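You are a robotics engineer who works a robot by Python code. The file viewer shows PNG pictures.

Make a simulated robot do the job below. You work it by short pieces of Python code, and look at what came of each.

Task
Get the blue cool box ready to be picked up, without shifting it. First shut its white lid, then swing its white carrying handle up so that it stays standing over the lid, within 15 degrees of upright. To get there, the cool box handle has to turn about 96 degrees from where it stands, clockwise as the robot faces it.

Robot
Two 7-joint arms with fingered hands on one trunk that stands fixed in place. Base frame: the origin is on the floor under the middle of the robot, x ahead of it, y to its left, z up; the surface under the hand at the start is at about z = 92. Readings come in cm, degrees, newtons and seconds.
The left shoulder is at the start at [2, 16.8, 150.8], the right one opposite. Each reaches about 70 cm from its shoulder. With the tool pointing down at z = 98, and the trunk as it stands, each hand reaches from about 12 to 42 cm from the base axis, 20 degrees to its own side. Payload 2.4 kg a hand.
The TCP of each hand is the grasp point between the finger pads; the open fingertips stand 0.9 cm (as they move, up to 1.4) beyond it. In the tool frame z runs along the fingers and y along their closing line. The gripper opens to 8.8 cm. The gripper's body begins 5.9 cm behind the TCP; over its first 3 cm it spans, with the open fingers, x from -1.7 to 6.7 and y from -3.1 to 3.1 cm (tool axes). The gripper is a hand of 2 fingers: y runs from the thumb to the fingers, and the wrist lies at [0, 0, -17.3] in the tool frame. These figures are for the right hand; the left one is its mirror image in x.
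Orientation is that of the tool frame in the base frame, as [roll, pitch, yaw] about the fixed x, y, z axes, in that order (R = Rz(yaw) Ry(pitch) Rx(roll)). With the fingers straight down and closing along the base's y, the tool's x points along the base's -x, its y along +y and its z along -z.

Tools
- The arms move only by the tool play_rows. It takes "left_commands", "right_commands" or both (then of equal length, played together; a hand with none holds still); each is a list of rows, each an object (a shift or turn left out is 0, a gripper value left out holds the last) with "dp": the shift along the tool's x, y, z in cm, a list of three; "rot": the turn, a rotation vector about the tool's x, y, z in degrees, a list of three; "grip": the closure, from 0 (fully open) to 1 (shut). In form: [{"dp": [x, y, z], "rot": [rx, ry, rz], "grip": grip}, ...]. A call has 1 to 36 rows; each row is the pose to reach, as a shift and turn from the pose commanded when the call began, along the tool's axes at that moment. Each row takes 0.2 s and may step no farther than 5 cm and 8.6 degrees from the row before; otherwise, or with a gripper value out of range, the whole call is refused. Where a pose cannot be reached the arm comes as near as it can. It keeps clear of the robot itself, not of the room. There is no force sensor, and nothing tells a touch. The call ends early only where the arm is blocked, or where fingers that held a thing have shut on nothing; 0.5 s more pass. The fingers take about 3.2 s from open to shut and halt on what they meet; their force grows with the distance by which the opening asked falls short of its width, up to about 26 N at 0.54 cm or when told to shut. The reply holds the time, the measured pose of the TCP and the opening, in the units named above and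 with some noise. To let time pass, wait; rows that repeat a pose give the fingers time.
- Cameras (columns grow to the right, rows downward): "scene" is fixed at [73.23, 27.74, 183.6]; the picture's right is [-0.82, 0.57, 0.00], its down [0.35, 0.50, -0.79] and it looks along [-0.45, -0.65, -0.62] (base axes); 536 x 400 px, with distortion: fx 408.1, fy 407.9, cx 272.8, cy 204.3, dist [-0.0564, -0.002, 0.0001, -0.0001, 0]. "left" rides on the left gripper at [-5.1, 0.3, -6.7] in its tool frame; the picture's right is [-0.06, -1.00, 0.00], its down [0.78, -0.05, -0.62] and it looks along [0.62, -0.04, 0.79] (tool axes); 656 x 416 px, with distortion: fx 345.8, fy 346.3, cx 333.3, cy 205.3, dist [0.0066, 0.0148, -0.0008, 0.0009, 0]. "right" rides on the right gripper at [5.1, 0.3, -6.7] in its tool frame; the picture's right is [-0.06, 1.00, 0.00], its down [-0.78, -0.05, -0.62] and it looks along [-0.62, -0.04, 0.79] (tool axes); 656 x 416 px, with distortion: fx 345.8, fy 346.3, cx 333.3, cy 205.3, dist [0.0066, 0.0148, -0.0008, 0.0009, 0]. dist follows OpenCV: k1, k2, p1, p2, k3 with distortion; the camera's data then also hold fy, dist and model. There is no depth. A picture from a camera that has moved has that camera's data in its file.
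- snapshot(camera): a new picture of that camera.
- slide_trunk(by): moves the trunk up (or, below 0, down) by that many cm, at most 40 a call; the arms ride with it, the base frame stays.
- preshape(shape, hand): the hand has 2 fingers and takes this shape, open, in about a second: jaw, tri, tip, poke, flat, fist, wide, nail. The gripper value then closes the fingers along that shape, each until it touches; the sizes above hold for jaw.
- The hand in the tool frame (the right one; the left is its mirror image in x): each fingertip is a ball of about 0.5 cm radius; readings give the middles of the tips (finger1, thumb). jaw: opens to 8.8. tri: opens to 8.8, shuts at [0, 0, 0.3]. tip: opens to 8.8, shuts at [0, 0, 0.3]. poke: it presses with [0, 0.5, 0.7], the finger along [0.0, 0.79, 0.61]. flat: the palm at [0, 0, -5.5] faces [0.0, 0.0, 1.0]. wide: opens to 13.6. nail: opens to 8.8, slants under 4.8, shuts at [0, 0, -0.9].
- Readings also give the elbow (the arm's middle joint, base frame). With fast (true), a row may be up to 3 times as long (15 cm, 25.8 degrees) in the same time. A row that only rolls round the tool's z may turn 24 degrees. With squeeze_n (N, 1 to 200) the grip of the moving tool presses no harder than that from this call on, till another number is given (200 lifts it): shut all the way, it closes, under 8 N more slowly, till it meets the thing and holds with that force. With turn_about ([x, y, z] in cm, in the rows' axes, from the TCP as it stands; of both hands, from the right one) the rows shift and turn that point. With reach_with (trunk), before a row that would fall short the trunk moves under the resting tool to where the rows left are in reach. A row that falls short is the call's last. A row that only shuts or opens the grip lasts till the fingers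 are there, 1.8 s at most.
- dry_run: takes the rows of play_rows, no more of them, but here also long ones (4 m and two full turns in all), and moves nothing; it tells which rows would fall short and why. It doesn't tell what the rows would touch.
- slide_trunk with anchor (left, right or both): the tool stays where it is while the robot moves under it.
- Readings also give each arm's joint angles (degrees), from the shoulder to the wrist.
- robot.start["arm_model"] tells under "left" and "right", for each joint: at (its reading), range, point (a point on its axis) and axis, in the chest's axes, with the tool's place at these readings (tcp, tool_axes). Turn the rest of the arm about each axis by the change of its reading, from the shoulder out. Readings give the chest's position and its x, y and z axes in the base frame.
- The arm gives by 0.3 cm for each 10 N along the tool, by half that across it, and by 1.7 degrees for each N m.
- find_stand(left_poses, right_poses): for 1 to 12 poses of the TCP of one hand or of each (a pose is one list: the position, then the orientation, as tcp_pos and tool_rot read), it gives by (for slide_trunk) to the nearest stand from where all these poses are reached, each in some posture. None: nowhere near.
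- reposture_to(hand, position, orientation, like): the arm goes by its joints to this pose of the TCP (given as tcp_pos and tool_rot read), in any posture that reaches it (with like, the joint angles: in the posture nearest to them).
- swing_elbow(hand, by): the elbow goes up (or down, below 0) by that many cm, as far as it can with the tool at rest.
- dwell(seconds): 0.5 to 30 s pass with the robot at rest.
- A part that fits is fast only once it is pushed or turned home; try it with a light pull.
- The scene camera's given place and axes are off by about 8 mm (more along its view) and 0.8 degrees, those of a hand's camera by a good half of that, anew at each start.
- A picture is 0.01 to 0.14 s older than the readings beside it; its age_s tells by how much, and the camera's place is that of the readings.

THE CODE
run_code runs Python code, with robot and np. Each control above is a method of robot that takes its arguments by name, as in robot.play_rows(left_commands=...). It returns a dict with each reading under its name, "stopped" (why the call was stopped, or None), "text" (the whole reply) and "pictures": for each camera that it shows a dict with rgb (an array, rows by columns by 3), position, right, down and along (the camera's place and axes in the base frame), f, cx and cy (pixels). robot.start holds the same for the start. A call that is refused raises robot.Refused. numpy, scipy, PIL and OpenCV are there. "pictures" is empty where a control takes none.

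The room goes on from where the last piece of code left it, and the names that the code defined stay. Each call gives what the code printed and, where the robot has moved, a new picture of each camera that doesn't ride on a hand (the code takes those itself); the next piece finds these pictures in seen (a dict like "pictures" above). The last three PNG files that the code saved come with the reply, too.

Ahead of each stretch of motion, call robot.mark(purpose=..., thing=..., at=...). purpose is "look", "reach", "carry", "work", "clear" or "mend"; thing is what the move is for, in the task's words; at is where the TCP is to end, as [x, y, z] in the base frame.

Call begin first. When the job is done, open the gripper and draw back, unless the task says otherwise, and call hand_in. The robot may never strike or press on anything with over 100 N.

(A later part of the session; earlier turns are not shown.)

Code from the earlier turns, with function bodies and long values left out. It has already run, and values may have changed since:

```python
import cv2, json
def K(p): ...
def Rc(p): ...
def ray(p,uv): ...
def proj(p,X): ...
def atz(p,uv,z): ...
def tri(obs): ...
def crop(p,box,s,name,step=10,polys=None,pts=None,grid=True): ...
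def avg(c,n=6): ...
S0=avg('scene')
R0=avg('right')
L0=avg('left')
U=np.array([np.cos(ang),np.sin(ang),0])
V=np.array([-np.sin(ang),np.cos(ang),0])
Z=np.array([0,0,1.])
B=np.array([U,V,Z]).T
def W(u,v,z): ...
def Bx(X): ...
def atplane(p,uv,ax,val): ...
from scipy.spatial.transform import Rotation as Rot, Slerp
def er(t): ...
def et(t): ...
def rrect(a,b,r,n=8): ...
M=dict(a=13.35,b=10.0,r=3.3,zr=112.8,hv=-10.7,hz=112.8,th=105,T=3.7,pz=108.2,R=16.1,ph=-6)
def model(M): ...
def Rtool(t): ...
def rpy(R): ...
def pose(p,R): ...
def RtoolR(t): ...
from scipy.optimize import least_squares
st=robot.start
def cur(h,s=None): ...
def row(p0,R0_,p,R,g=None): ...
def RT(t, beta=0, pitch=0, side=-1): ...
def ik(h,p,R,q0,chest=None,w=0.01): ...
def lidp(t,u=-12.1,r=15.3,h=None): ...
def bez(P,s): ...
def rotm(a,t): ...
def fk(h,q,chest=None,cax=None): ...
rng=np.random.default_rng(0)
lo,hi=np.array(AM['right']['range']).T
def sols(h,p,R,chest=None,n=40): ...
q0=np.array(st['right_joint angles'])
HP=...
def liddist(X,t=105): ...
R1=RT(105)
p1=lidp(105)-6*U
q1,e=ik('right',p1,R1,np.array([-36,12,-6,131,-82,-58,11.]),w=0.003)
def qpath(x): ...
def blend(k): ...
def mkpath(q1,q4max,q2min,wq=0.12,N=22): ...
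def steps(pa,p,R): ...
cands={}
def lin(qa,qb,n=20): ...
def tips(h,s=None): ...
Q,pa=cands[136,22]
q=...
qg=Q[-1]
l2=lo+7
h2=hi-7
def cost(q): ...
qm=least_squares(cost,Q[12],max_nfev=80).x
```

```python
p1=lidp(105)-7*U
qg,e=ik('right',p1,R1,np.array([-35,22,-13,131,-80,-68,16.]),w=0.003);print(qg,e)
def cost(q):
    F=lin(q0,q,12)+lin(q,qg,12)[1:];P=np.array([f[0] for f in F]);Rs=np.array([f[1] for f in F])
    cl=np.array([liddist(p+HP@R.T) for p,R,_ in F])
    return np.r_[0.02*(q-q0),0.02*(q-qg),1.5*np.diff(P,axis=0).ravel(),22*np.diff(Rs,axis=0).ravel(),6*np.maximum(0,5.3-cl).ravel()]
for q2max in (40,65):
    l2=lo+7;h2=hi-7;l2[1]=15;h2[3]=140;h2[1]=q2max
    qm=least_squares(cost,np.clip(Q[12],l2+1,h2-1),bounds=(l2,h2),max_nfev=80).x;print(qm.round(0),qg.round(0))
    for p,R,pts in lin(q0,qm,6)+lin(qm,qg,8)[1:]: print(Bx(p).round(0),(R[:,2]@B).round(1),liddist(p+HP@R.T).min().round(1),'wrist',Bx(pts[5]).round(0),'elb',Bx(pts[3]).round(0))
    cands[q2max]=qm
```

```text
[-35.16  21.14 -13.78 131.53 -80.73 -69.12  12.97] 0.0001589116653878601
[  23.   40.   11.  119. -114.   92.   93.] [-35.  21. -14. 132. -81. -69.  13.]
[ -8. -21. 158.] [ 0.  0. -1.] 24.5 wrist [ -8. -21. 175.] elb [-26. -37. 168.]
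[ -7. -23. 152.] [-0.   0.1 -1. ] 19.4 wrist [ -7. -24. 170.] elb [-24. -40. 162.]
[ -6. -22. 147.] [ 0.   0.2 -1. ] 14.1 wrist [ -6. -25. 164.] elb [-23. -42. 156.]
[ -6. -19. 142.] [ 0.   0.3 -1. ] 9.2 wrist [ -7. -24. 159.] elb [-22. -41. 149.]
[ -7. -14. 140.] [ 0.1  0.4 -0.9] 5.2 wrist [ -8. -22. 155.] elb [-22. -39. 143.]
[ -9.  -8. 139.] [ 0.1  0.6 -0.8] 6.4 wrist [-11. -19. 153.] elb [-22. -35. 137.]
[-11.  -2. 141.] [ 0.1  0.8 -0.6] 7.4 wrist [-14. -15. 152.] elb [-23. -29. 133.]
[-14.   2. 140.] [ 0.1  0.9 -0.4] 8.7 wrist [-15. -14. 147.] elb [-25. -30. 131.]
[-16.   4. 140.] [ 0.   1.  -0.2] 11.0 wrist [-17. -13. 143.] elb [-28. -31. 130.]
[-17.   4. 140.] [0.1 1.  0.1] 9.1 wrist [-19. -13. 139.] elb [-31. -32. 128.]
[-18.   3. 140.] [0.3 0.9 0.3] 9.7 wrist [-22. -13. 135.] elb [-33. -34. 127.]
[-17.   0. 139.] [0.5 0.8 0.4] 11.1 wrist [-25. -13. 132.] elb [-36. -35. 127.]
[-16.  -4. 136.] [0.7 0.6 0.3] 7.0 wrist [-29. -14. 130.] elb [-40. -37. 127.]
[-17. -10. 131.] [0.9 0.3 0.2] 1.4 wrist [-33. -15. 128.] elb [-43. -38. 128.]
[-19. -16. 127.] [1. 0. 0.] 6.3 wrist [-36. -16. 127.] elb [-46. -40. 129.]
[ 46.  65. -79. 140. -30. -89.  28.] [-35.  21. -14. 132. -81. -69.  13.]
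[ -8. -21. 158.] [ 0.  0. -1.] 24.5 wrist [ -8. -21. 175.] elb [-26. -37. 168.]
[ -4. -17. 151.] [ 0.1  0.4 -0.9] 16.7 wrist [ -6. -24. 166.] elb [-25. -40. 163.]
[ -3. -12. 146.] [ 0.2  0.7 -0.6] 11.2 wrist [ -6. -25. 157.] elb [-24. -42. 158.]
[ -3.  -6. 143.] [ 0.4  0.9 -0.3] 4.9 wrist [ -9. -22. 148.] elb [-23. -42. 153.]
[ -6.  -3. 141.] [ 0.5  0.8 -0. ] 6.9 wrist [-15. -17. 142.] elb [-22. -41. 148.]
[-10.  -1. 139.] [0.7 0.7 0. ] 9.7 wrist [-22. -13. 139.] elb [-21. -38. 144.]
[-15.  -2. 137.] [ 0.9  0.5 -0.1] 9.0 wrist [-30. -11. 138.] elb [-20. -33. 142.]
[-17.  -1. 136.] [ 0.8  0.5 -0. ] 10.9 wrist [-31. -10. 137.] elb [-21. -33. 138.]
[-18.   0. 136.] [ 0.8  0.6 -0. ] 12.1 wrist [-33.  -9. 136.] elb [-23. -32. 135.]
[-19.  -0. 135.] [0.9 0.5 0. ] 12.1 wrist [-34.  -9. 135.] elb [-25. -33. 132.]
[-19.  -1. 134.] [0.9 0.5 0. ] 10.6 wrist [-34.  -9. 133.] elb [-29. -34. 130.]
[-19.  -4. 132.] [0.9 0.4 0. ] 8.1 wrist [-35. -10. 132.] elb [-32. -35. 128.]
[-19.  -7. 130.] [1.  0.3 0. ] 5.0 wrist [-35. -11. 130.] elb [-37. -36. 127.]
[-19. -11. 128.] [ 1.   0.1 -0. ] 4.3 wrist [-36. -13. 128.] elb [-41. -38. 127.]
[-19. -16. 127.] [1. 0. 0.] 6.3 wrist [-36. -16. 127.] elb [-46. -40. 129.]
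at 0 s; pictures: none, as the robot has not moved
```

```python
def clear(f,t=105):
    p,R,pts=f
    a=liddist(p+HP@R.T,t)
    b=liddist(np.array([p-9*R[:,2],p-13*R[:,2],pts[5],.75*pts[5]+.25*pts[3],.5*(pts[5]+pts[3]),pts[3]]),t)-[3.2,3,4.5,4.5,5,5.5]
    return np.r_[a,b]
def cost(q):
    F=lin(q0,q,14);p,R,_=F[-1];P=np.array([f[0] for f in F]);Rs=np.array([f[1] for f in F])
    cl=np.array([clear(f) for f in F])
    return np.r_[0.5*(p-p1),9*Rot.from_matrix(R.T@R1).as_rotvec(),1.5*np.diff(P,axis=0).ravel(),15*np.diff(Rs,axis=0).ravel(),6*np.maximum(0,5-cl).ravel()]
res=[]
for j in range(14):
    l2=lo+7;h2=hi-7;l2[1]=8;h2[3]=138;h2[1]=50;l2[2]=-80;h2[2]=60;l2[0]=-50;h2[0]=60
    s_=least_squares(cost,rng.uniform(l2,h2),bounds=(l2,h2),max_nfev=60);res.append((s_.cost,s_.x))
res.sort(key=lambda a:a[0]);last=None
for c,qm in res[:9]:
    if last is not None and abs(c-last)<0.5: continue
    last=c;print(round(c,1),qm.round(0))
    for f in lin(q0,qm,5)[1:]: print('   ',Bx(f[0]).round(0),(f[1][:,2]@B).round(1),clear(f).min().round(1),'wrist',Bx(f[2][5]).round(0),'elb',Bx(f[2][3]).round(0))
```

```text
131.5 [  -4.   50.   45.  138. -123.  108.  131.]
    [ -8. -21. 152.] [ 0. -0. -1.] 18.3 wrist [ -8. -21. 169.] elb [-24. -40. 162.]
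    [ -8. -21. 147.] [ 0.1  0.1 -1. ] 13.5 wrist [-10. -22. 164.] elb [-23. -41. 155.]
    [ -8. -20. 144.] [ 0.2  0.2 -1. ] 10.3 wrist [-12. -23. 161.] elb [-23. -42. 148.]
    [ -9. -19. 142.] [ 0.4  0.3 -0.9] 9.1 wrist [-16. -24. 158.] elb [-24. -41. 141.]
    [-10. -20. 142.] [ 0.6  0.3 -0.8] 9.3 wrist [-20. -26. 155.] elb [-27. -39. 135.]
132.6 [  -5.   46.   46.  137. -124.  104.  124.]
    [ -8. -21. 152.] [ 0.  0. -1.] 18.2 wrist [ -8. -22. 169.] elb [-24. -40. 161.]
    [ -8. -21. 147.] [ 0.1  0.1 -1. ] 13.2 wrist [ -9. -22. 164.] elb [-22. -41. 154.]
    [ -8. -20. 144.] [ 0.2  0.2 -0.9] 10.0 wrist [-12. -23. 160.] elb [-23. -42. 147.]
    [ -8. -19. 142.] [ 0.4  0.3 -0.9] 8.8 wrist [-15. -25. 157.] elb [-25. -41. 140.]
    [ -9. -20. 141.] [ 0.6  0.4 -0.7] 8.8 wrist [-19. -27. 154.] elb [-28. -39. 133.]
219.7 [-13.  50.  47.  81. -65.  76.  40.]
    [ -6. -20. 154.] [-0.1  0.3 -1. ] 20.0 wrist [ -5. -25. 170.] elb [-23. -39. 162.]
    [ -4. -19. 150.] [-0.1  0.5 -0.8] 15.2 wrist [ -3. -29. 164.] elb [-22. -41. 155.]
    [ -3. -19. 146.] [-0.1  0.8 -0.6] 11.3 wrist [ -2. -33. 157.] elb [-23. -42. 148.]
    [ -1. -21. 141.] [ 0.   0.9 -0.4] 7.7 wrist [ -2. -36. 149.] elb [-25. -42. 141.]
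    [ -1. -23. 136.] [ 0.2  0.9 -0.2] 5.3 wrist [ -5. -40. 140.] elb [-29. -41. 135.]
at 0 s; pictures: none, as the robot has not moved
```

```python
l2=lo+7;h2=hi-7;l2[1]=5;h2[3]=139;h2[1]=55;l2[2]=-60;h2[2]=60;l2[0]=-50;h2[0]=40
def whole(x,n1=10,n2=12):
    qm,qc=x[:7],x[7:];return np.array([q0+s*(qm-q0) for s in np.linspace(0,1,n1+1)]+[bez([qm,qc,qg],s) for s in np.linspace(0,1,n2+1)[1:]])
def cost(x):
    QQ=whole(x);F=[fk('right',q) for q in QQ];P=np.array([f[0] for f in F]);Rs=np.array([f[1] for f in F])
    cl=np.array([clear(f) for f in F])
    return np.r_[0.15*np.diff(QQ,axis=0).ravel(),1.5*np.diff(P,axis=0).ravel(),22*np.diff(Rs,axis=0).ravel(),6*np.maximum(0,4.5-cl).ravel(),np.maximum(0,QQ[10:]-h2).ravel()*2,np.maximum(0,l2-QQ[10:]).ravel()*2]
s_=least_squares(cost,np.r_[Q[12],Q[19]],max_nfev=80);XW=s_.x
for q in whole(XW):
    f=fk('right',q);print(q.round(0),Bx(f[0]).round(0),(f[1][:,2]@B).round(1),clear(f).min().round(1),'elb',Bx(f[2][3]).round(0))
```

```text
[ -2. 128.  13.  81. -53. 104.  91.] [ -8. -21. 158.] [ 0.  0. -1.] 24.5 elb [-26. -37. 168.]
[ -4. 120.  17.  87. -57. 100.  93.] [ -8. -20. 154.] [-0.   0.1 -1. ] 20.7 elb [-24. -38. 165.]
[ -6. 112.  20.  93. -60.  97.  94.] [ -8. -18. 150.] [-0.1  0.1 -1. ] 17.0 elb [-23. -39. 162.]
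[ -9. 105.  24.  98. -63.  94.  96.] [ -9. -17. 147.] [-0.1  0.2 -1. ] 13.3 elb [-22. -40. 158.]
[-11.  97.  27. 104. -67.  91.  98.] [-10. -16. 145.] [-0.1  0.3 -1. ] 10.2 elb [-22. -41. 155.]
[-13.  89.  31. 110. -70.  88.  99.] [-12. -14. 143.] [-0.1  0.4 -0.9] 7.8 elb [-22. -42. 151.]
[-15.  82.  34. 116. -73.  85. 101.] [-13. -13. 141.] [-0.1  0.5 -0.9] 6.3 elb [-23. -42. 148.]
[-17.  74.  37. 121. -77.  82. 102.] [-15. -12. 141.] [-0.1  0.6 -0.8] 5.6 elb [-24. -43. 145.]
[-20.  66.  41. 127. -80.  79. 104.] [-16. -12. 140.] [-0.   0.7 -0.7] 5.4 elb [-26. -43. 141.]
[-22.  59.  44. 133. -84.  76. 106.] [-17. -11. 140.] [ 0.   0.8 -0.6] 5.6 elb [-28. -43. 139.]
[-24.  51.  48. 139. -87.  73. 107.] [-19. -12. 141.] [ 0.1  0.8 -0.6] 5.9 elb [-31. -43. 136.]
[-31.  41.  43. 139. -89.  63.  96.] [-20. -11. 137.] [ 0.1  0.9 -0.5] 4.4 elb [-35. -44. 134.]
[-37.  33.  38. 139. -91.  52.  85.] [-21. -11. 134.] [ 0.1  0.9 -0.4] 4.4 elb [-40. -44. 132.]
[-42.  26.  33. 139. -92.  42.  75.] [-21. -11. 132.] [ 0.2  0.9 -0.3] 4.7 elb [-44. -44. 132.]
[-46.  20.  28. 139. -93.  31.  65.] [-22. -11. 130.] [ 0.4  0.9 -0.2] 4.6 elb [-47. -43. 132.]
[-48.  16.  23. 139. -93.  20.  56.] [-22. -12. 129.] [ 0.5  0.9 -0.1] 4.4 elb [-50. -43. 132.]
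[-50.  13.  18. 138. -93.   8.  48.] [-22. -12. 129.] [ 0.6  0.8 -0. ] 4.4 elb [-51. -42. 132.]
[-50.  11.  13. 138. -92.  -4.  40.] [-21. -13. 129.] [ 0.8  0.7 -0. ] 4.4 elb [-52. -42. 132.]
[-50.  10.   8. 137. -91. -16.  34.] [-21. -14. 128.] [0.9 0.5 0. ] 4.5 elb [-53. -41. 132.]
[-48.  11.   2. 136. -89. -29.  27.] [-20. -15. 128.] [0.9 0.4 0. ] 4.8 elb [-52. -41. 131.]
[-45.  13.  -3. 134. -87. -42.  22.] [-20. -15. 127.] [1.  0.3 0. ] 5.4 elb [-51. -40. 130.]
[-40.  17.  -8. 133. -84. -55.  17.] [-20. -16. 127.] [1.  0.1 0. ] 5.9 elb [-49. -40. 129.]
[-35.  21. -14. 132. -81. -69.  13.] [-19. -16. 127.] [1. 0. 0.] 6.3 elb [-46. -40. 129.]
at 0 s; pictures: none, as the robot has not moved
```

```python
qm=XW[:7];pm,Rm,_=fk('right',qm)
robot.mark(purpose='reach',thing='white lid of the cool box',at=[float(x) for x in lidp(105)])
r=robot.reposture_to(hand='right',position=[float(x) for x in pm],orientation=[float(x) for x in rpy(Rm)],like=[float(x) for x in qm])
print(r['text']);st=r
p0,Rr=cur('right');qn=np.array(st['right_joint angles']);fn=fk('right',qn)
leg2=[]
for s in np.linspace(0,1,17)[1:]:
    p,R,_=fk('right',bez([qn,XW[7:],qg],s));leg2.append((p+(1-s)*(p0-fn[0])+s*(p1-fk('right',qg)[0]),R))
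leg2[-1]=(p1,R1)
print(steps(leg2,p0,Rr))
print(robot.dry_run(right_commands=[row(p0,Rr,p,R) for p,R in leg2+[(lidp(t),RT(t)) for t in np.linspace(105,8,14)]])['text'])
RA=avg('right',4);crop(RA,(0,0,656,416),2,'a.png',polys=model(M),grid=False)
```

```text
t: 2.9
left_tcp_pos: [35.79, -0.01, 144.8]
left_tool_rot: [179.8, -0.1, -179.9]
left_opening: 8.78
left_shape: jaw
left_fingertips: [[-0.01, 4.96, 0.28], [0.03, -4.99, 0.29]]
left_joint angles: [114.3, 20.1, -96.7, 95.3, -67.3, 89.9, -16.0]
left_elbow: [26.27, 23.62, 161.19]
right_tcp_pos: [28.54, -25.25, 140.79]
right_tool_rot: [140.4, 43.8, 169.6]
right_opening: 8.79
right_shape: jaw
right_fingertips: [[0.06, 4.84, 0.37], [0.08, -5.0, 0.37]]
right_joint angles: [-48.5, 60.5, 60.8, 139.6, -80.8, 55.4, 105.6]
right_elbow: [-5.73, -41.5, 142.51]
trunk travel left (down, up): [-73.6, 11.4]
chest position: [0.18, -0.13, 150.79]
chest axes: [[1.0, 0.0, -0.0035], [0.0, 1.0, 0.0013], [0.0035, -0.0013, 1.0]]
(np.float64(3.4), np.float64(6.8))
right hand would fall short: row 13, 21, 22, 23, 24, 25, 26, 27, 28, 29, 30 (row 13: the arm would meet the robot's body; short by 0.3 cm and 6.0 degrees; another posture of the arm reaches the last pose; with reach_with the robot looks for a place from which the rows are in reach)
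right fingertips at the last pose, as now bent (base frame): [[45.2, -18.7, 111.7], [44.1, -19.6, 121.5]]
at 3 s; pictures: scene, a.png
```

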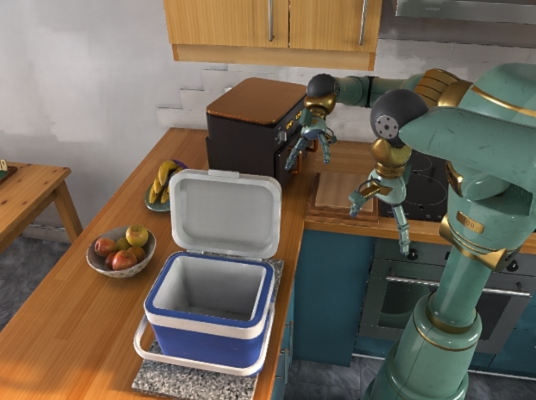

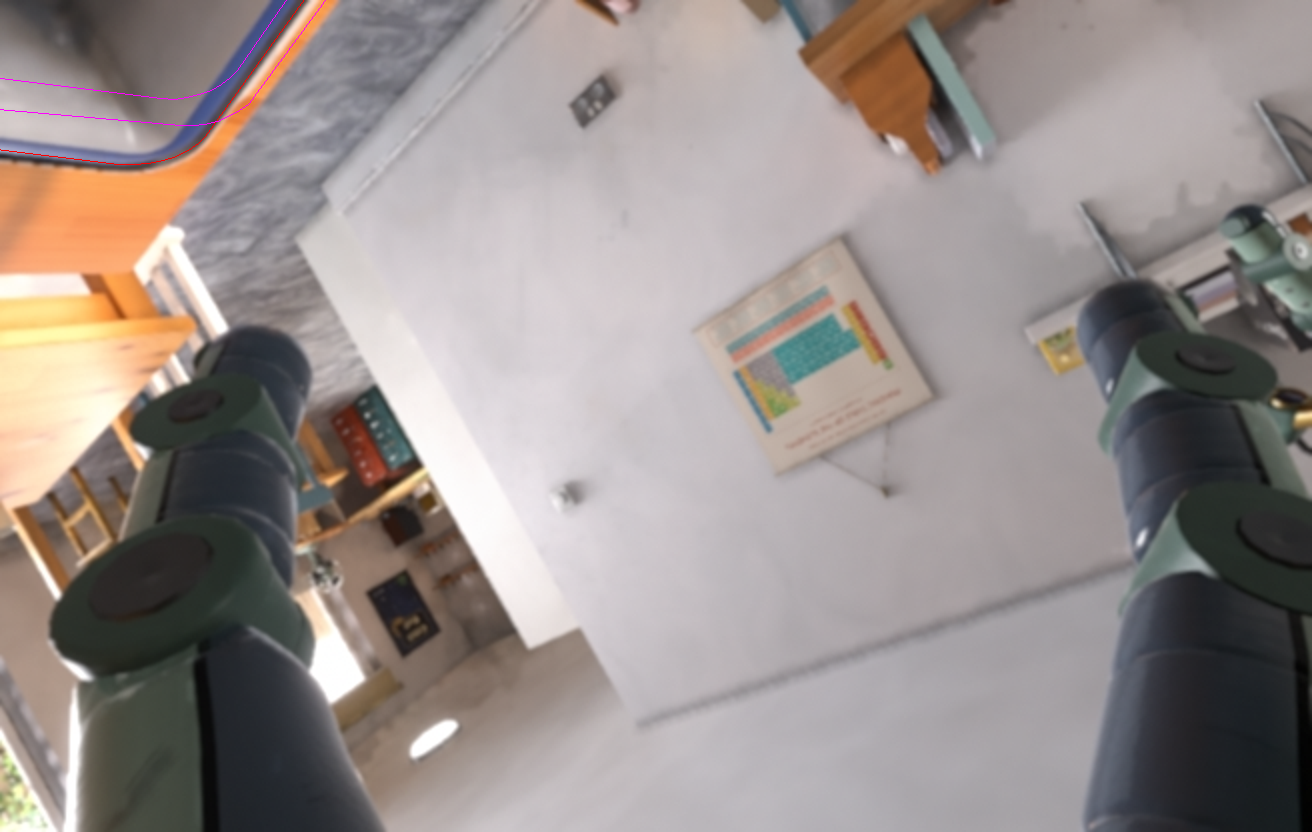

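```python
S1=avg('scene',4);st1=st
arc=[(lidp(t),RT(t)) for t in np.linspace(105,8,14)]
fam=[]
for qs in ([-38,10,-5,131,-82,-58,10],[-35,21,-14,131,-81,-69,13],[-30,33,-23,131,-77,-81,16],[-22,44,-35,131,-72,-94,20],[-8,53,-52,131,-65,-107,26]):
    qq,e=ik('right',p1,R1,np.array(qs,float),w=0.003);fam.append(qq)
    F=lin(qn,qq,16)
    print(qq.round(0),'lin clear',min(clear(f).min() for f in F).round(1),[tuple(Bx(f[0]).round(0).tolist()) for f in F[4:16:4]])
    for bulge in (0,2):
        pa=[(f[0]-bulge*U*np.sin(np.pi*i/16),f[1]) for i,f in enumerate(F)][1:]
        print('    ',bulge,min(liddist(p+HP@R.T).min() for p,R in pa).round(1),robot.dry_run(right_commands=[row(p0,Rr,p,R) for p,R in pa+arc])['text'][:170].split('\n')[0])
```

```text
[-37.  10.  -7. 131. -84. -57.  11.] lin clear -0.6 [(-17.0, -11.0, 140.0), (-14.0, -12.0, 138.0), (-15.0, -15.0, 133.0)]
     0 -0.6 every row is in reach
     2 -0.2 right hand would fall short: row 15 (row 15: the arm would meet the robot's body; short by 1.5 cm and 6.0 degrees; another posture of the arm reaches the last pose; with 
[-35.  21. -14. 131. -80. -69.  13.] lin clear -1.1 [(-17.0, -10.0, 141.0), (-14.0, -11.0, 138.0), (-14.0, -14.0, 133.0)]
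     0 -1.1 right hand would fall short: row 13, 14, 15, 16, 17, 18, 19, 20, 21, 22, 23, 24, 25, 26, 27, 28, 29, 30 (row 13: the arm would meet the robot's body; short by 0.8 cm and 
     2 -0.4 every row is in reach
[-31.  33. -22. 131. -76. -82.  15.] lin clear -0.8 [(-17.0, -8.0, 141.0), (-14.0, -9.0, 139.0), (-14.0, -13.0, 134.0)]
     0 -0.8 every row is in reach
     2 -0.7 every row is in reach
[-23.  44. -34. 131. -71. -95.  19.] lin clear -0.8 [(-17.0, -7.0, 142.0), (-15.0, -8.0, 140.0), (-14.0, -11.0, 134.0)]
     0 -0.8 every row is in reach
     2 0.3 right hand would fall short: row 13, 14, 15, 16, 17, 18, 19, 20, 21, 22, 23, 24, 25, 26, 27, 28, 29, 30 (row 13: the arm would meet the robot's body; short by 2.6 cm and 
[  -9.   54.  -52.  131.  -65. -108.   25.] lin clear 0.4 [(-18.0, -6.0, 143.0), (-15.0, -5.0, 141.0), (-15.0, -9.0, 134.0)]
     0 0.4 every row is in reach
     2 0.8 every row is in reach
at 3 s; pictures: scene
```

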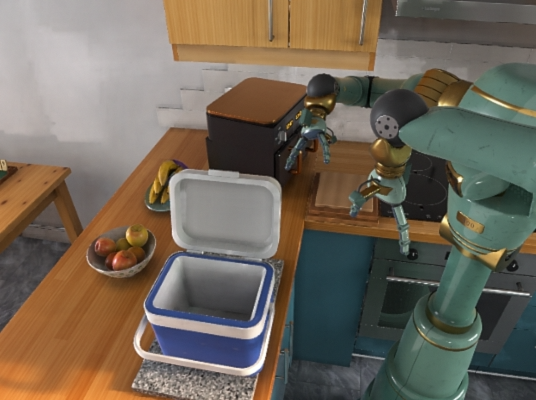

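```python
def resample(pa,p,R,dp=2.5,dr=7.5):
    a=[(p,R)]+list(pa)
    d=np.r_[0,np.cumsum([max(np.linalg.norm(y[0]-x[0])/dp,np.degrees(Rot.from_matrix(x[1].T@y[1]).magnitude())/dr,1e-6) for x,y in zip(a,a[1:])])]
    n=int(np.ceil(d[-1]));sl=Slerp(d,Rot.from_matrix([x[1] for x in a]));P=np.array([x[0] for x in a])
    return [(np.array([np.interp(t,d,P[:,k]) for k in range(3)]),sl(t).as_matrix()) for t in np.minimum(np.linspace(0,d[-1],n+1)[1:],d[-1])]
def opt2(qe,q2min):
    l2=lo+7;h2=hi-7;l2[1]=q2min;h2[3]=140
    qp=lambda x,n=14:np.array([bez([qn,x[:7],x[7:],qe],s) for s in np.linspace(0,1,n+1)])
    def cost(x):
        QQ=qp(x);F=[fk('right',q) for q in QQ];P=np.array([f[0] for f in F]);Rs=np.array([f[1] for f in F])
        cl=np.array([clear(f) for f in F])
        return np.r_[0.12*np.diff(QQ,axis=0).ravel(),1.5*np.diff(P,axis=0).ravel(),22*np.diff(Rs,axis=0).ravel(),6*np.maximum(0,4-cl).ravel(),np.maximum(0,QQ-h2).ravel()*2,np.maximum(0,l2-QQ).ravel()*2]
    x=least_squares(cost,np.r_[qn+(qe-qn)/3,qn+(qe-qn)*2/3],max_nfev=50).x
    QQ=qp(x,40);fe=fk('right',qe)
    pa=[(fk('right',q)[0]+(1-s)*(p0-fn[0])+s*(p1-fe[0]),fk('right',q)[1]) for s,q in zip(np.linspace(0,1,41),QQ)][1:]
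    return resample(pa,p0,Rr)
legs={}
for i,q2min in [(0,-5),(0,8),(1,20),(2,32),(3,43),(4,52)]:
    pa=opt2(fam[i],q2min);legs[q2min]=pa;n=len(pa);res=[]
    for j in range(8):
        d=rng.normal(size=3)*0.3*(j>0);w=rng.normal(size=3)*1*(j>0)
        pp=[(p+d*np.sin(np.pi*(i+1)/n),R@Rot.from_rotvec(w*np.sin(np.pi*(i+1)/n),degrees=True).as_matrix()) for i,(p,R) in enumerate(pa)]
        tx=robot.dry_run(right_commands=[row(p0,Rr,p,R) for p,R in pp+arc])['text']
        res.append('ok' if tx.startswith('every') else tx[tx.find('('):][:30])
    print(q2min,n,'vmax',max(Bx(p)[1] for p,R in pa).round(1),'umin',min(Bx(p)[0] for p,R in pa).round(1),'clear',min(liddist(p+HP@R.T).min() for p,R in pa).round(1),res)
```

```text
-5 13 vmax -13.5 umin -19.1 clear 3.7 ['(row 10: the arm would meet th', '(row 11: the arm would meet th', '(row 13: the arm would meet th', '(row 11: the arm would meet th', '(row 10: the arm would meet th', '(row 11: the arm would meet th', '(row 10: the arm would meet th', '(row 10: the arm would meet th']
8 13 vmax -13.5 umin -19.1 clear 3.7 ['(row 10: the arm would meet th', '(row 10: the arm would meet th', '(row 10: the arm would meet th', '(row 11: the arm would meet th', '(row 10: the arm would meet th', '(row 10: the arm would meet th', '(row 10: the arm would meet th', '(row 11: the arm would meet th']
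20 13 vmax -13.6 umin -19.1 clear 3.7 ['(row 10: the arm would meet th', '(row 10: the arm would meet th', '(row 10: the arm would meet th', '(row 11: the arm would meet th', '(row 10: the arm would meet th', '(row 11: the arm would meet th', '(row 11: the arm would meet th', '(row 11: the arm would meet th']
32 14 vmax -11.2 umin -21.1 clear 3.7 ['(row 11: the arm would meet th', '(row 11: the arm would meet th', '(row 12: the arm would meet th', '(row 11: the arm would meet th', '(row 11: the arm would meet th', '(row 12: the arm would meet th', '(row 11: the arm would meet th', '(row 11: the arm would meet th']
43 14 vmax -11.1 umin -21.1 clear 3.7 ['(row 11: the arm would meet th', '(row 11: the arm would meet th', '(row 11: the arm would meet th', '(row 11: the arm would meet th', '(row 11: the arm would meet th', '(row 11: the arm would meet th', '(row 11: the arm would meet th', '(row 11: the arm would meet th']
52 14 vmax -10.0 umin -20.8 clear 3.6 ['(row 11: the arm would meet th', '(row 11: the arm would meet th', 'ok', '(row 11: the arm would meet th', 'ok', '(row 11: the arm would meet th', '(row 11: the arm would meet th', '(row 11: the arm would meet th']
at 3 s; pictures: scene
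```

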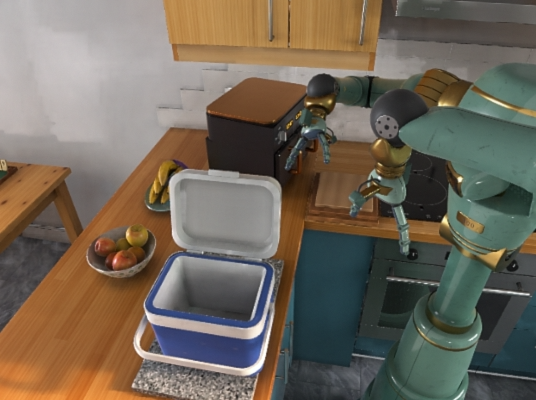

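```python
def family(q,n=2,step=8):
    p,R,_=fk('right',q);out=[q]
    for sg in (1,-1):
        qq=q.copy()
        for k in range(n):
            t=qq[1]+sg*step
            f=lambda x:np.r_[fk('right',x)[0]-p,20*Rot.from_matrix(fk('right',x)[1].T@R).as_rotvec(),0.1*(x[1]-t),0.001*(x-qq)]
            qq=least_squares(f,np.clip(qq,lo+.01,hi-.01),bounds=(lo,hi)).x;out.append(qq)
    return out
def cost(q):
    F=lin(qn,q,14);p,R,_=F[-1];P=np.array([f[0] for f in F]);Rs=np.array([f[1] for f in F])
    cl=np.array([clear(f) for f in F])
    return np.r_[0.7*(p-p1),9*Rot.from_matrix(R.T@R1).as_rotvec(),1.5*np.diff(P,axis=0).ravel(),15*np.diff(Rs,axis=0).ravel(),6*np.maximum(0,4-cl).ravel()]
for q2min,q6max in [(20,-25),(30,-35)]:
    l2=lo+7;h2=hi-7;l2[1]=q2min;h2[3]=140;h2[5]=q6max
    s_=least_squares(cost,np.clip([-48,30,0,138,-90,-40,30.],l2+1,h2-1),bounds=(l2,h2),max_nfev=80);qe=s_.x;cands['e',q2min]=qe
    print(qe.round(0),s_.cost)
    for f in lin(qn,qe,6)[1:]: print('   ',Bx(f[0]).round(0),(f[1][:,2]@B).round(1),clear(f).min().round(1),'wrist',Bx(f[2][5]).round(0),'elb',Bx(f[2][3]).round(0))
    for qq in family(qe): print('      ',qq.round(0),min(clear(f).min() for f in lin(qn,qq,14)).round(1))
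```

```text
[-53.  26.   2. 140. -88. -25.  38.] 64.42796784118387
    [-19. -11. 139.] [ 0.1  0.9 -0.4] 5.4 wrist [-21. -26. 146.] elb [-34. -47. 140.]
    [-19. -10. 137.] [ 0.2  1.  -0.3] 4.3 wrist [-23. -27. 141.] elb [-36. -48. 139.]
    [-20. -10. 135.] [ 0.3  0.9 -0.1] 4.1 wrist [-25. -26. 137.] elb [-39. -47. 137.]
    [-20. -11. 133.] [ 0.5  0.9 -0. ] 4.1 wrist [-28. -26. 134.] elb [-42. -47. 136.]
    [-21. -11. 131.] [0.6 0.8 0. ] 4.2 wrist [-32. -25. 131.] elb [-45. -46. 135.]
    [-23. -13. 129.] [0.8 0.6 0. ] 6.2 wrist [-36. -24. 129.] elb [-48. -46. 134.]
       [-53.  26.   2. 140. -88. -25.  38.] 3.9
       [-53.  34.  -2. 140. -87. -34.  39.] 4.2
       [-53.  42.  -6. 140. -85. -42.  40.] 4.6
       [-53.  18.   5. 140. -90. -16.  38.] 3.5
       [-52.  10.   9. 140. -94.  -8.  40.] 2.8
[-54.  31.  -2. 140. -92. -35.  40.] 65.81481648664331
    [-19. -10. 139.] [ 0.1  0.9 -0.4] 5.7 wrist [-21. -26. 146.] elb [-33. -47. 141.]
    [-19. -10. 137.] [ 0.2  1.  -0.2] 4.4 wrist [-23. -26. 141.] elb [-36. -48. 139.]
    [-20. -10. 135.] [ 0.3  0.9 -0.1] 4.2 wrist [-25. -26. 137.] elb [-38. -48. 138.]
    [-20. -10. 133.] [0.5 0.9 0. ] 4.2 wrist [-29. -26. 133.] elb [-41. -47. 137.]
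    [-21. -12. 131.] [0.6 0.8 0.1] 4.2 wrist [-33. -25. 131.] elb [-43. -47. 136.]
    [-23. -13. 130.] [0.8 0.6 0. ] 6.6 wrist [-37. -24. 129.] elb [-46. -46. 135.]
       [-54.  31.  -2. 140. -92. -35.  40.] 3.9
       [-53.  39.  -7. 140. -89. -44.  40.] 4.3
       [-52.  47. -12. 140. -87. -52.  41.] 4.6
       [-54.  23.   1. 140. -95. -27.  41.] 3.4
       [ -54.   15.    5.  140. -100.  -18.   44.] 2.7
at 3 s; pictures: none, as the robot has not moved
```

```python
qe=cands['e',30];pm,Rm,_=fk('right',qe)
r=robot.reposture_to(hand='right',position=[float(x) for x in pm],orientation=[float(x) for x in rpy(Rm)],like=[-53.,39.,-7.,140.,-89.,-44.,40.])
st=r
def show(r):
    print(r['stopped'],'t',r['t'],'tcp',Bx(r['right_tcp_pos']),'open',r['right_opening'],'q',r['right_joint angles'],'elb',Bx(r['right_elbow']).round(0),'chest',r['chest position'],r['right_fingertips'])
show(r)
p0,Rr=cur('right')
leg3=resample([(p1,R1)],p0,Rr)
print(len(leg3),min(liddist(p+HP@R.T).min() for p,R in leg3))
print(robot.dry_run(right_commands=[row(p0,Rr,p,R) for p,R in leg3+arc])['text'])
RB=avg('right',4);S2=avg('scene',4);st2=st;crop(RB,(0,0,656,416),2,'a.png',polys=model(M)[1:3],grid=False)
```

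```text
None t 5.8 tcp [-23.03 -13.42 129.66] open 8.79 q [-54.8, 37.6, -6.0, 140.8, -90.4, -42.8, 40.4] elb [-43. -47. 136.] chest [0.32, -0.08, 150.65] [[0.06, 4.84, 0.37], [0.08, -5.0, 0.37]]
6 5.898349572693762
every row is in reach
right fingertips at the last pose, as now bent (base frame): [[45.1, -18.6, 111.7], [44.1, -19.4, 121.5]]
at 6 s; pictures: scene, a.png
```

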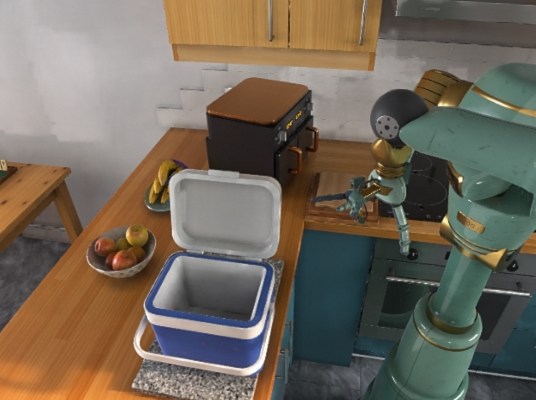

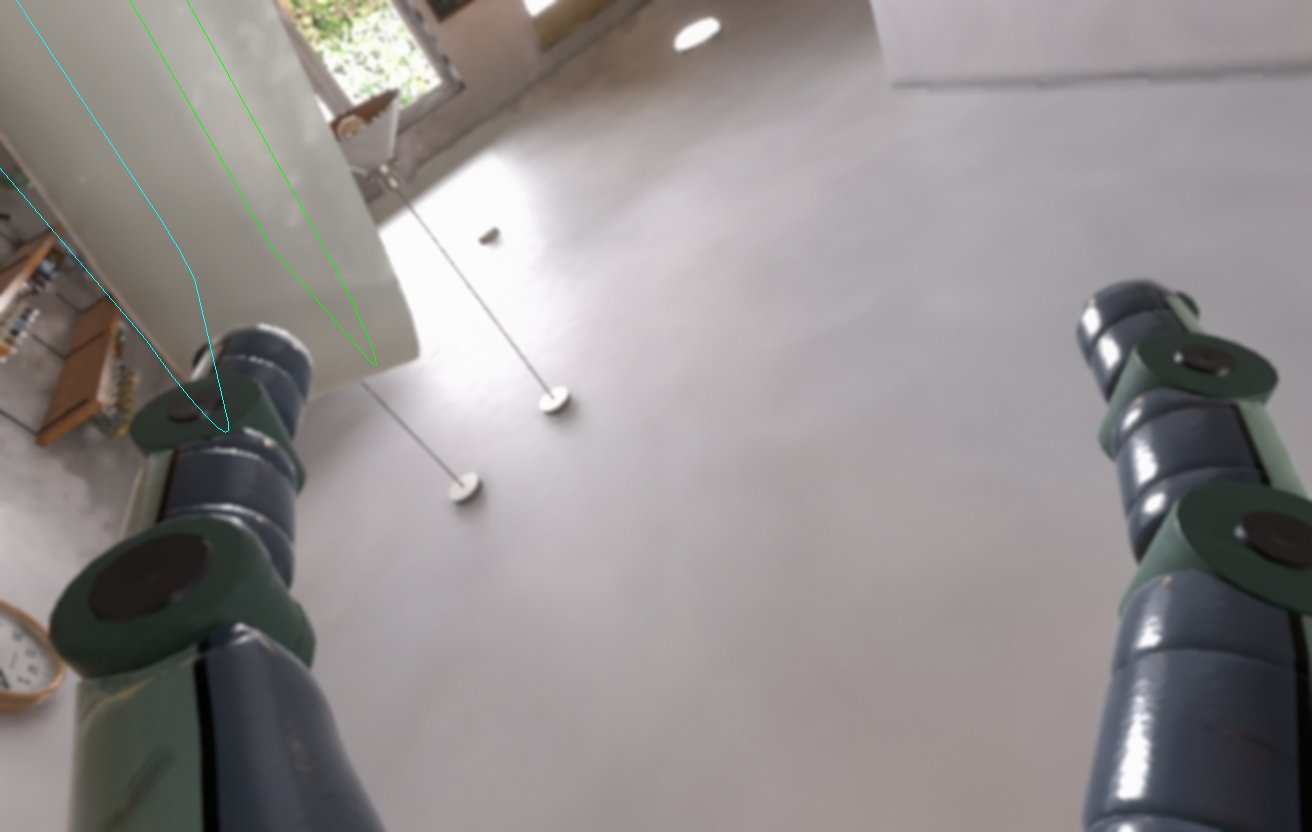

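```python
cmd=[p0.copy(),Rr.copy()]
def play(pa,grips=None,**kw):
    global st
    p,R=cmd
    if grips is None or np.isscalar(grips): grips=[grips]*len(pa)
    r=robot.play_rows(right_commands=[row(p,R,a,b,g) for (a,b),g in zip(pa,grips)],**kw)
    st=r;show(r);pm,Rm=cur('right')
    print('err',Bx(pm)-Bx(pa[-1][0]),Rot.from_matrix(pa[-1][1].T@Rm).as_rotvec(degrees=True))
    if 'short' in r['text'] or r['stopped']: print(r['text'][:400])
    cmd[:]=[pa[-1][0].copy(),pa[-1][1].copy()]
    return r
p1=lidp(104)-5.5*U;R1=RT(104)
leg3=resample([(bez([p0,p1-3*U,p1],s),Slerp([0,1],Rot.from_matrix([Rr,R1]))(s).as_matrix()) for s in np.linspace(0,1,11)[1:]],p0,Rr)
play(leg3,0.15)
RC=avg('right',4);S3=avg('scene',4);st3=st;crop(RC,(0,0,656,416),2,'a.png',20,polys=model(M)[1:3],grid=True)
```

```text
None t 7.5 tcp [-17.8  -16.11 126.78] open 7.44 q [-35.0, 14.0, -7.8, 131.4, -80.6, -60.5, 8.8] elb [-48. -38. 128.] chest [0.35, -0.03, 150.65] [[-0.08, 4.33, 0.42], [-0.08, -4.24, 0.35]]
err [-0.2   0.03  0.03] [ 0.41  0.12 -0.1 ]
at 8 s; pictures: scene, a.png
```

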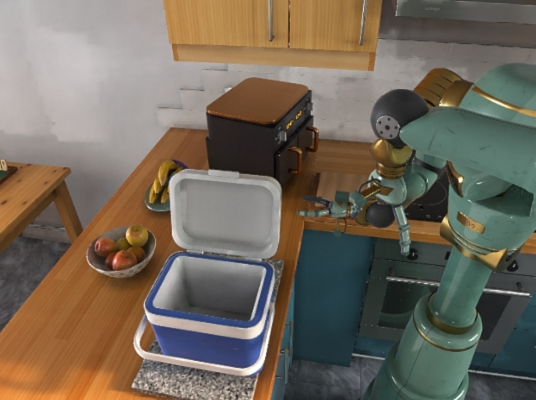

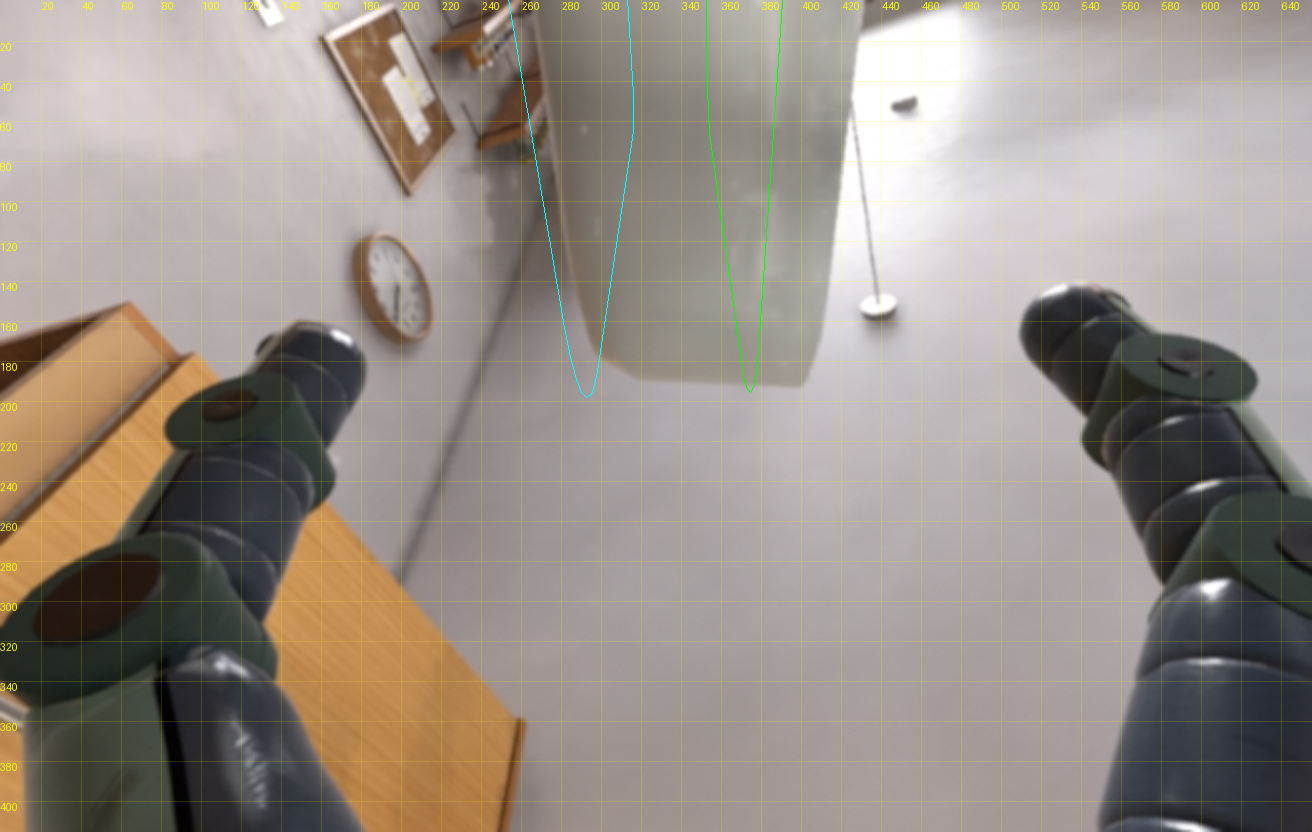

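```python
def adj(p,x):
    q=dict(p);R=Rc(p);q['position']=np.array(p['position'])+R.T@x[:3]
    R2=Rot.from_rotvec(x[3:6],degrees=True).as_matrix()@R;q['right'],q['down'],q['along']=R2;return q
def cdist(p,P,uvs):
    P=np.array(P);uv=proj(p,P);ok=((P-p['position'])@p['along']>2);ok=ok[:-1]&ok[1:]
    a=uv[:-1][ok];b=uv[1:][ok];out=[]
    for w in np.array(uvs,float):
        d=b-a;t=np.clip(((w-a)*d).sum(1)/np.maximum((d*d).sum(1),1e-9),0,1);e=w-(a+t[:,None]*d);k=np.argmin((e*e).sum(1))
        out.append(np.linalg.norm(e[k])*np.sign(d[k,0]*e[k,1]-d[k,1]*e[k,0]))
    return np.array(out)
def snap(p,uvs,P,rad=2.5):
    # move each pick to the strongest edge across the model curve
    im=cv2.GaussianBlur(p['rgb'].astype(np.float32),(0,0),0.6);from scipy.ndimage import map_coordinates as mc
    P=np.array(P);uv=proj(p,P);out=[]
    for w in np.array(uvs,float):
        a=uv[:-1];d=uv[1:]-a;t=np.clip(((w-a)*d).sum(1)/np.maximum((d*d).sum(1),1e-9),0,1);k=np.argmin(((w-a-t[:,None]*d)**2).sum(1))
        n=np.array([-d[k,1],d[k,0]]);n/=np.linalg.norm(n);s=np.arange(-rad,rad+.01,.1)
        f=lambda o:np.array([mc(im[...,c],[w[1]+(s+o)*n[1],w[0]+(s+o)*n[0]],order=1,mode='nearest') for c in range(3)])
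        g=np.linalg.norm(f(.6)-f(-.6),axis=0);out.append(w+s[g.argmax()]*n)
    return out
names=['du','dv','yaw','zr','ai','bi','ri','a','b','r','lv','lz','th']
x0=np.r_[np.zeros(18),0,0,0,112.7,11.4,8.1,1.6,13.0,9.7,3.3,-12.7,122.2,104]
def curves(x):
    du,dv,yaw,zr,ai,bi,ri,a,b,r,lv,lz,th=x[18:];Rz=Rot.from_euler('z',yaw,degrees=True).as_matrix();o=W(du,dv,0)
    inner=[o+Rz@(u*U+v*V+zr*Z) for u,v in rrect(ai,bi,ri)]
    lid=[o+Rz@(u*U+lv*V+lz*Z+v*er(th)) for u,v in rrect(a,b,r)]
    return dict(inner=inner,lid=lid)
cv0=curves(x0)
cs=lambda L,b,s:[(b[0]+u/s-.5,b[1]+v/s-.5) for u,v in L]
OBS=[(0,S0,'inner',cs([(480,118),(700,148),(950,180),(1020,225),(985,390),(950,520),(900,570),(700,541),(400,497),(250,470),(240,410),(300,285),(370,148)],(120,240),7)),
(1,R0,'inner',cs([(750,183),(600,343),(430,520),(396,580),(440,635),(600,757),(650,780),(720,730),(900,580),(1040,460),(1065,420),(1020,357),(860,180),(810,148)],(220,0),4)),
(2,L0,'inner',cs([(892,15),(915,68),(975,86),(1060,62),(1130,25)],(490,0),7)),
(1,RA,'inner',cs([(20,140),(100,150),(165,147),(215,85),(262,20)],(0,0),2)),
(0,S0,'lid',cs([(345,170),(352,300),(364,500),(395,585),(680,647),(830,667),(1050,682),(1108,600),(1120,420),(560,100),(940,138)],(120,160),7)),
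(1,R0,'lid',cs([(170,750),(280,628),(149,767),(835,35)],(220,0),4)),
(2,L0,'lid',cs([(1130,188),(1050,240),(990,315),(968,390)],(490,0),7)),
(1,RB,'lid',cs([(280,12),(335,135),(381,240),(407,305),(419,350)],(0,0),2)),
(1,RC,'lid',cs([(858,45),(848,120),(836,220),(826,300),(816,350),(803,384)],(0,0),2))]
OBS=[(c,p,n,snap(p,uv,cv0[n],1.2)) for c,p,n,uv in OBS]
TIP=[(0,S0,tips('right',robot.start),[(273.75,67.0),(246.1,54.1)],1.2),(0,S0,tips('left',robot.start),[(403.8,251.4),(352.6,213.5)],1.5),(1,RC,tips('right',st3),[(535,168),(157,186)],5)]
def res(x):
    cv=curves(x);out=[]
    for c,p,n,uv in OBS: out.append(cdist(adj(p,x[6*c:6*c+6]),cv[n],uv)/(0.5 if c==0 else 2.5 if p is RB or p is RC else 1.2))
    for c,p,X,uv,s in TIP: out.append(((proj(adj(p,x[6*c:6*c+6]),X)-uv)/s).ravel())
    out.append(x[:18]/np.array([.5,.5,.9,.5,.5,.5]+[.28,.28,.4,.3,.3,.3]*2))
    return np.concatenate(out)
s_=least_squares(res,x0,loss='soft_l1');xb=s_.x;sd=np.sqrt(np.diag(np.linalg.inv(s_.jac.T@s_.jac)))
print(xb[:18].reshape(3,6));print({n:(round(v,2),round(e,2)) for n,v,e in zip(names,xb[18:].tolist(),sd[18:].tolist())});print(s_.fun.round(1))
RCa=adj(RC,xb[6:12]);Lc=W(xb[18],xb[19]+xb[28],xb[29]);th=xb[30]
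for uv in [(265,5),(273,60),(283,120),(431,5),(418,110)]:
    for uu in (-13,-12.4): X=W(*atplane(RCa,uv,0,uu+xb[18]))-Lc;print(uv,uu,round(X@er(th),2),round(X@et(th),2))
```

```text
[[ 0.07  0.1   0.1  -0.44  0.36 -0.22]
 [-0.02  0.53  0.6  -0.18  0.02 -0.08]
 [ 0.09 -0.3  -0.61 -0.25 -0.17  0.11]]
{'du': (0.28, 0.19), 'dv': (-0.0, 0.16), 'yaw': (-0.1, 0.24), 'zr': (113.71, 0.25), 'ai': (11.27, 0.07), 'bi': (8.01, 0.06), 'ri': (1.73, 0.19), 'a': (13.16, 0.1), 'b': (9.88, 0.12), 'r': (3.75, 0.32), 'lv': (-12.56, 0.12), 'lz': (123.52, 0.18), 'th': (104.25, 0.7)}
[-1.5  0.3 -0.2 -0.5 -0.1 -0.1 -1.7 -0.7  0.4  1.7  0.1  0.2 -0.4  0.2
  0.2  0.3  0.   0.   0.2  0.3  0.1  0.3 -0.4  0.1 -0.1  0.   0.3 -0.
  0.1 -0.  -0.1 -0.   0.6  0.1 -0.5 -0.   0.2  0.3  0.7  0.4 -1.  -0.3
  1.  -0.2  0.  -1.5 -0.8  0.1  0.   0.4  0.3  0.4  0.1  0.2  0.1 -0.4
  1.6  0.6 -0.3 -0.6 -0.1 -0.2 -0.3 -0.1  0.3 -0.3 -0.7  0.2  0.3  0.3
 -0.  -0.1 -0.3  0.4  0.2 -1.8 -0.2  1.   0.3  0.1  0.2  0.1 -0.9  0.7
 -0.4 -0.1  1.9  1.5 -0.6  0.1 -0.3  0.3 -1.1 -1.5 -0.8 -0.6  0.4]
(265, 5) -13 1.12 4.63
(265, 5) -12.4 1.2 4.74
(273, 60) -13 2.63 4.64
(273, 60) -12.4 2.79 4.75
(283, 120) -13 4.66 4.62
(283, 120) -12.4 4.92 4.73
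(431, 5) -13 1.39 -0.18
(431, 5) -12.4 1.48 -0.32
(418, 110) -13 4.55 -0.12
(418, 110) -12.4 4.8 -0.25
at 8 s; pictures: none, as the robot has not moved
```

```python
def ball(X,p,r=0.5):
    d=X-p['position'];d/=np.linalg.norm(d);a=np.cross(d,[0,0,1.]);a/=np.linalg.norm(a);b=np.cross(d,a)
    return [X+r*(np.cos(t)*a+np.sin(t)*b) for t in np.linspace(0,2*np.pi,30)]
T3=tips('right',st3)
print(proj(RC,T3),proj(RCa,T3))
crop(RC,(100,120,600,240),3,'a.png',20,polys=[(ball(X,RC),(255,0,0,255)) for X in T3])
Sa=adj(S3,xb[:6])
crop(Sa,(270,180,420,260),8,'b.png',10,polys=[(ball(X,Sa),(255,0,0,255)) for X in [*T3,*tips('left',st3)]])
Sa=adj(S1,xb[:6])
crop(Sa,(260,120,350,190),10,'c.png',10,polys=[(ball(X,Sa),(255,0,0,255)) for X in tips('right',st1)])
```

```text
[[512.06 190.07]
 [172.87 208.37]] [[526.22 166.79]
 [161.94 187.75]]
at 8 s; pictures: a.png, b.png, c.png
```

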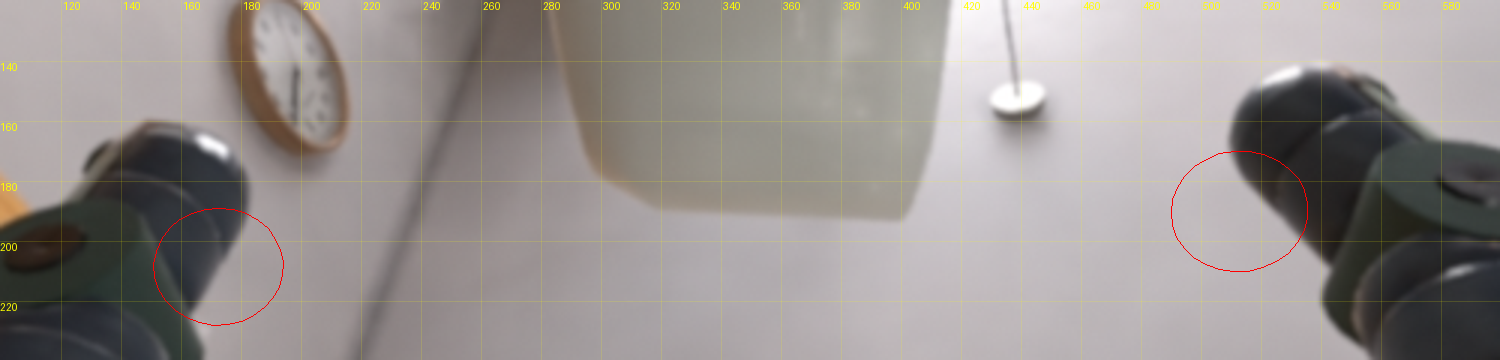

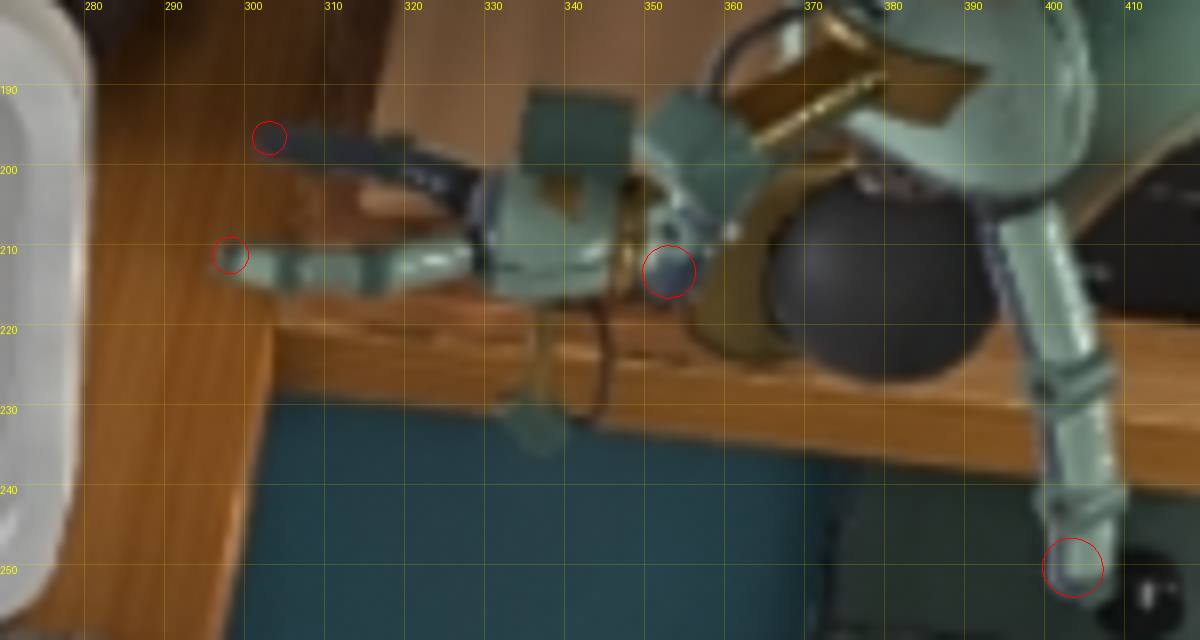

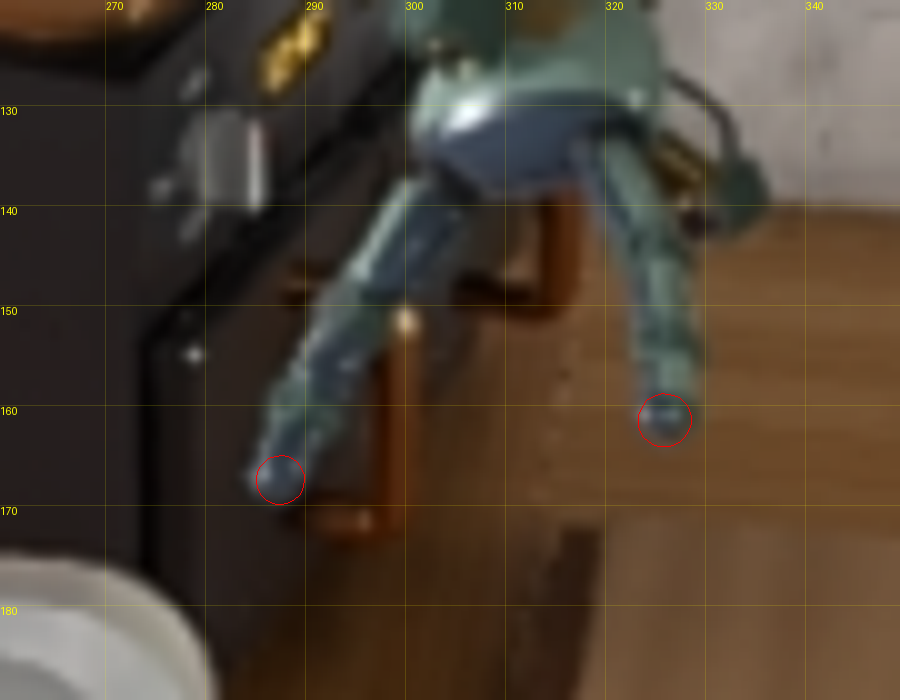

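```python
H=W(0,-10.25,113.55);th0=104.25
G=Lc+5*er(th0)+2.2*et(th0);G=G+U*(-11.8-Bx(G)[0])
gr,gh=(G-H)@er(th0),(G-H)@et(th0);print(Bx(G),gr,gh)
def lidp(t,u=-11.8): return H+u*U+gr*er(t)+gh*et(t)
pa=[(bez([cmd[0],G-3*U,G],s),RT(th0)) for s in (.25,.5,.72,.9,1,1)]
robot.mark(purpose='reach',thing='white lid of the cool box',at=[float(x) for x in G])
play(pa,[.19,.23,.27,.31,.35,.445],squeeze_n=5)
RD=avg('right',4);S4=avg('scene',4);crop(RD,(0,0,656,416),2,'a.png',20,grid=False);crop(S4,(200,150,380,290),6,'b.png',grid=False)
```

```text
[-11.8  -15.92 127.83] 15.235229604063562 1.9848639338938563
None t 9.8 tcp [-11.92 -15.96 127.88] open 4.82 q [-26.7, 19.0, -1.3, 127.9, -68.0, -58.5, 3.6] elb [-43. -37. 127.] chest [0.37, -0.09, 150.67] [[0.02, 2.78, 0.4], [-0.05, -3.19, 0.32]]
err [-0.12 -0.03  0.05] [ 0.1  -0.   -0.05]
at 10 s; pictures: scene, a.png, b.png
```

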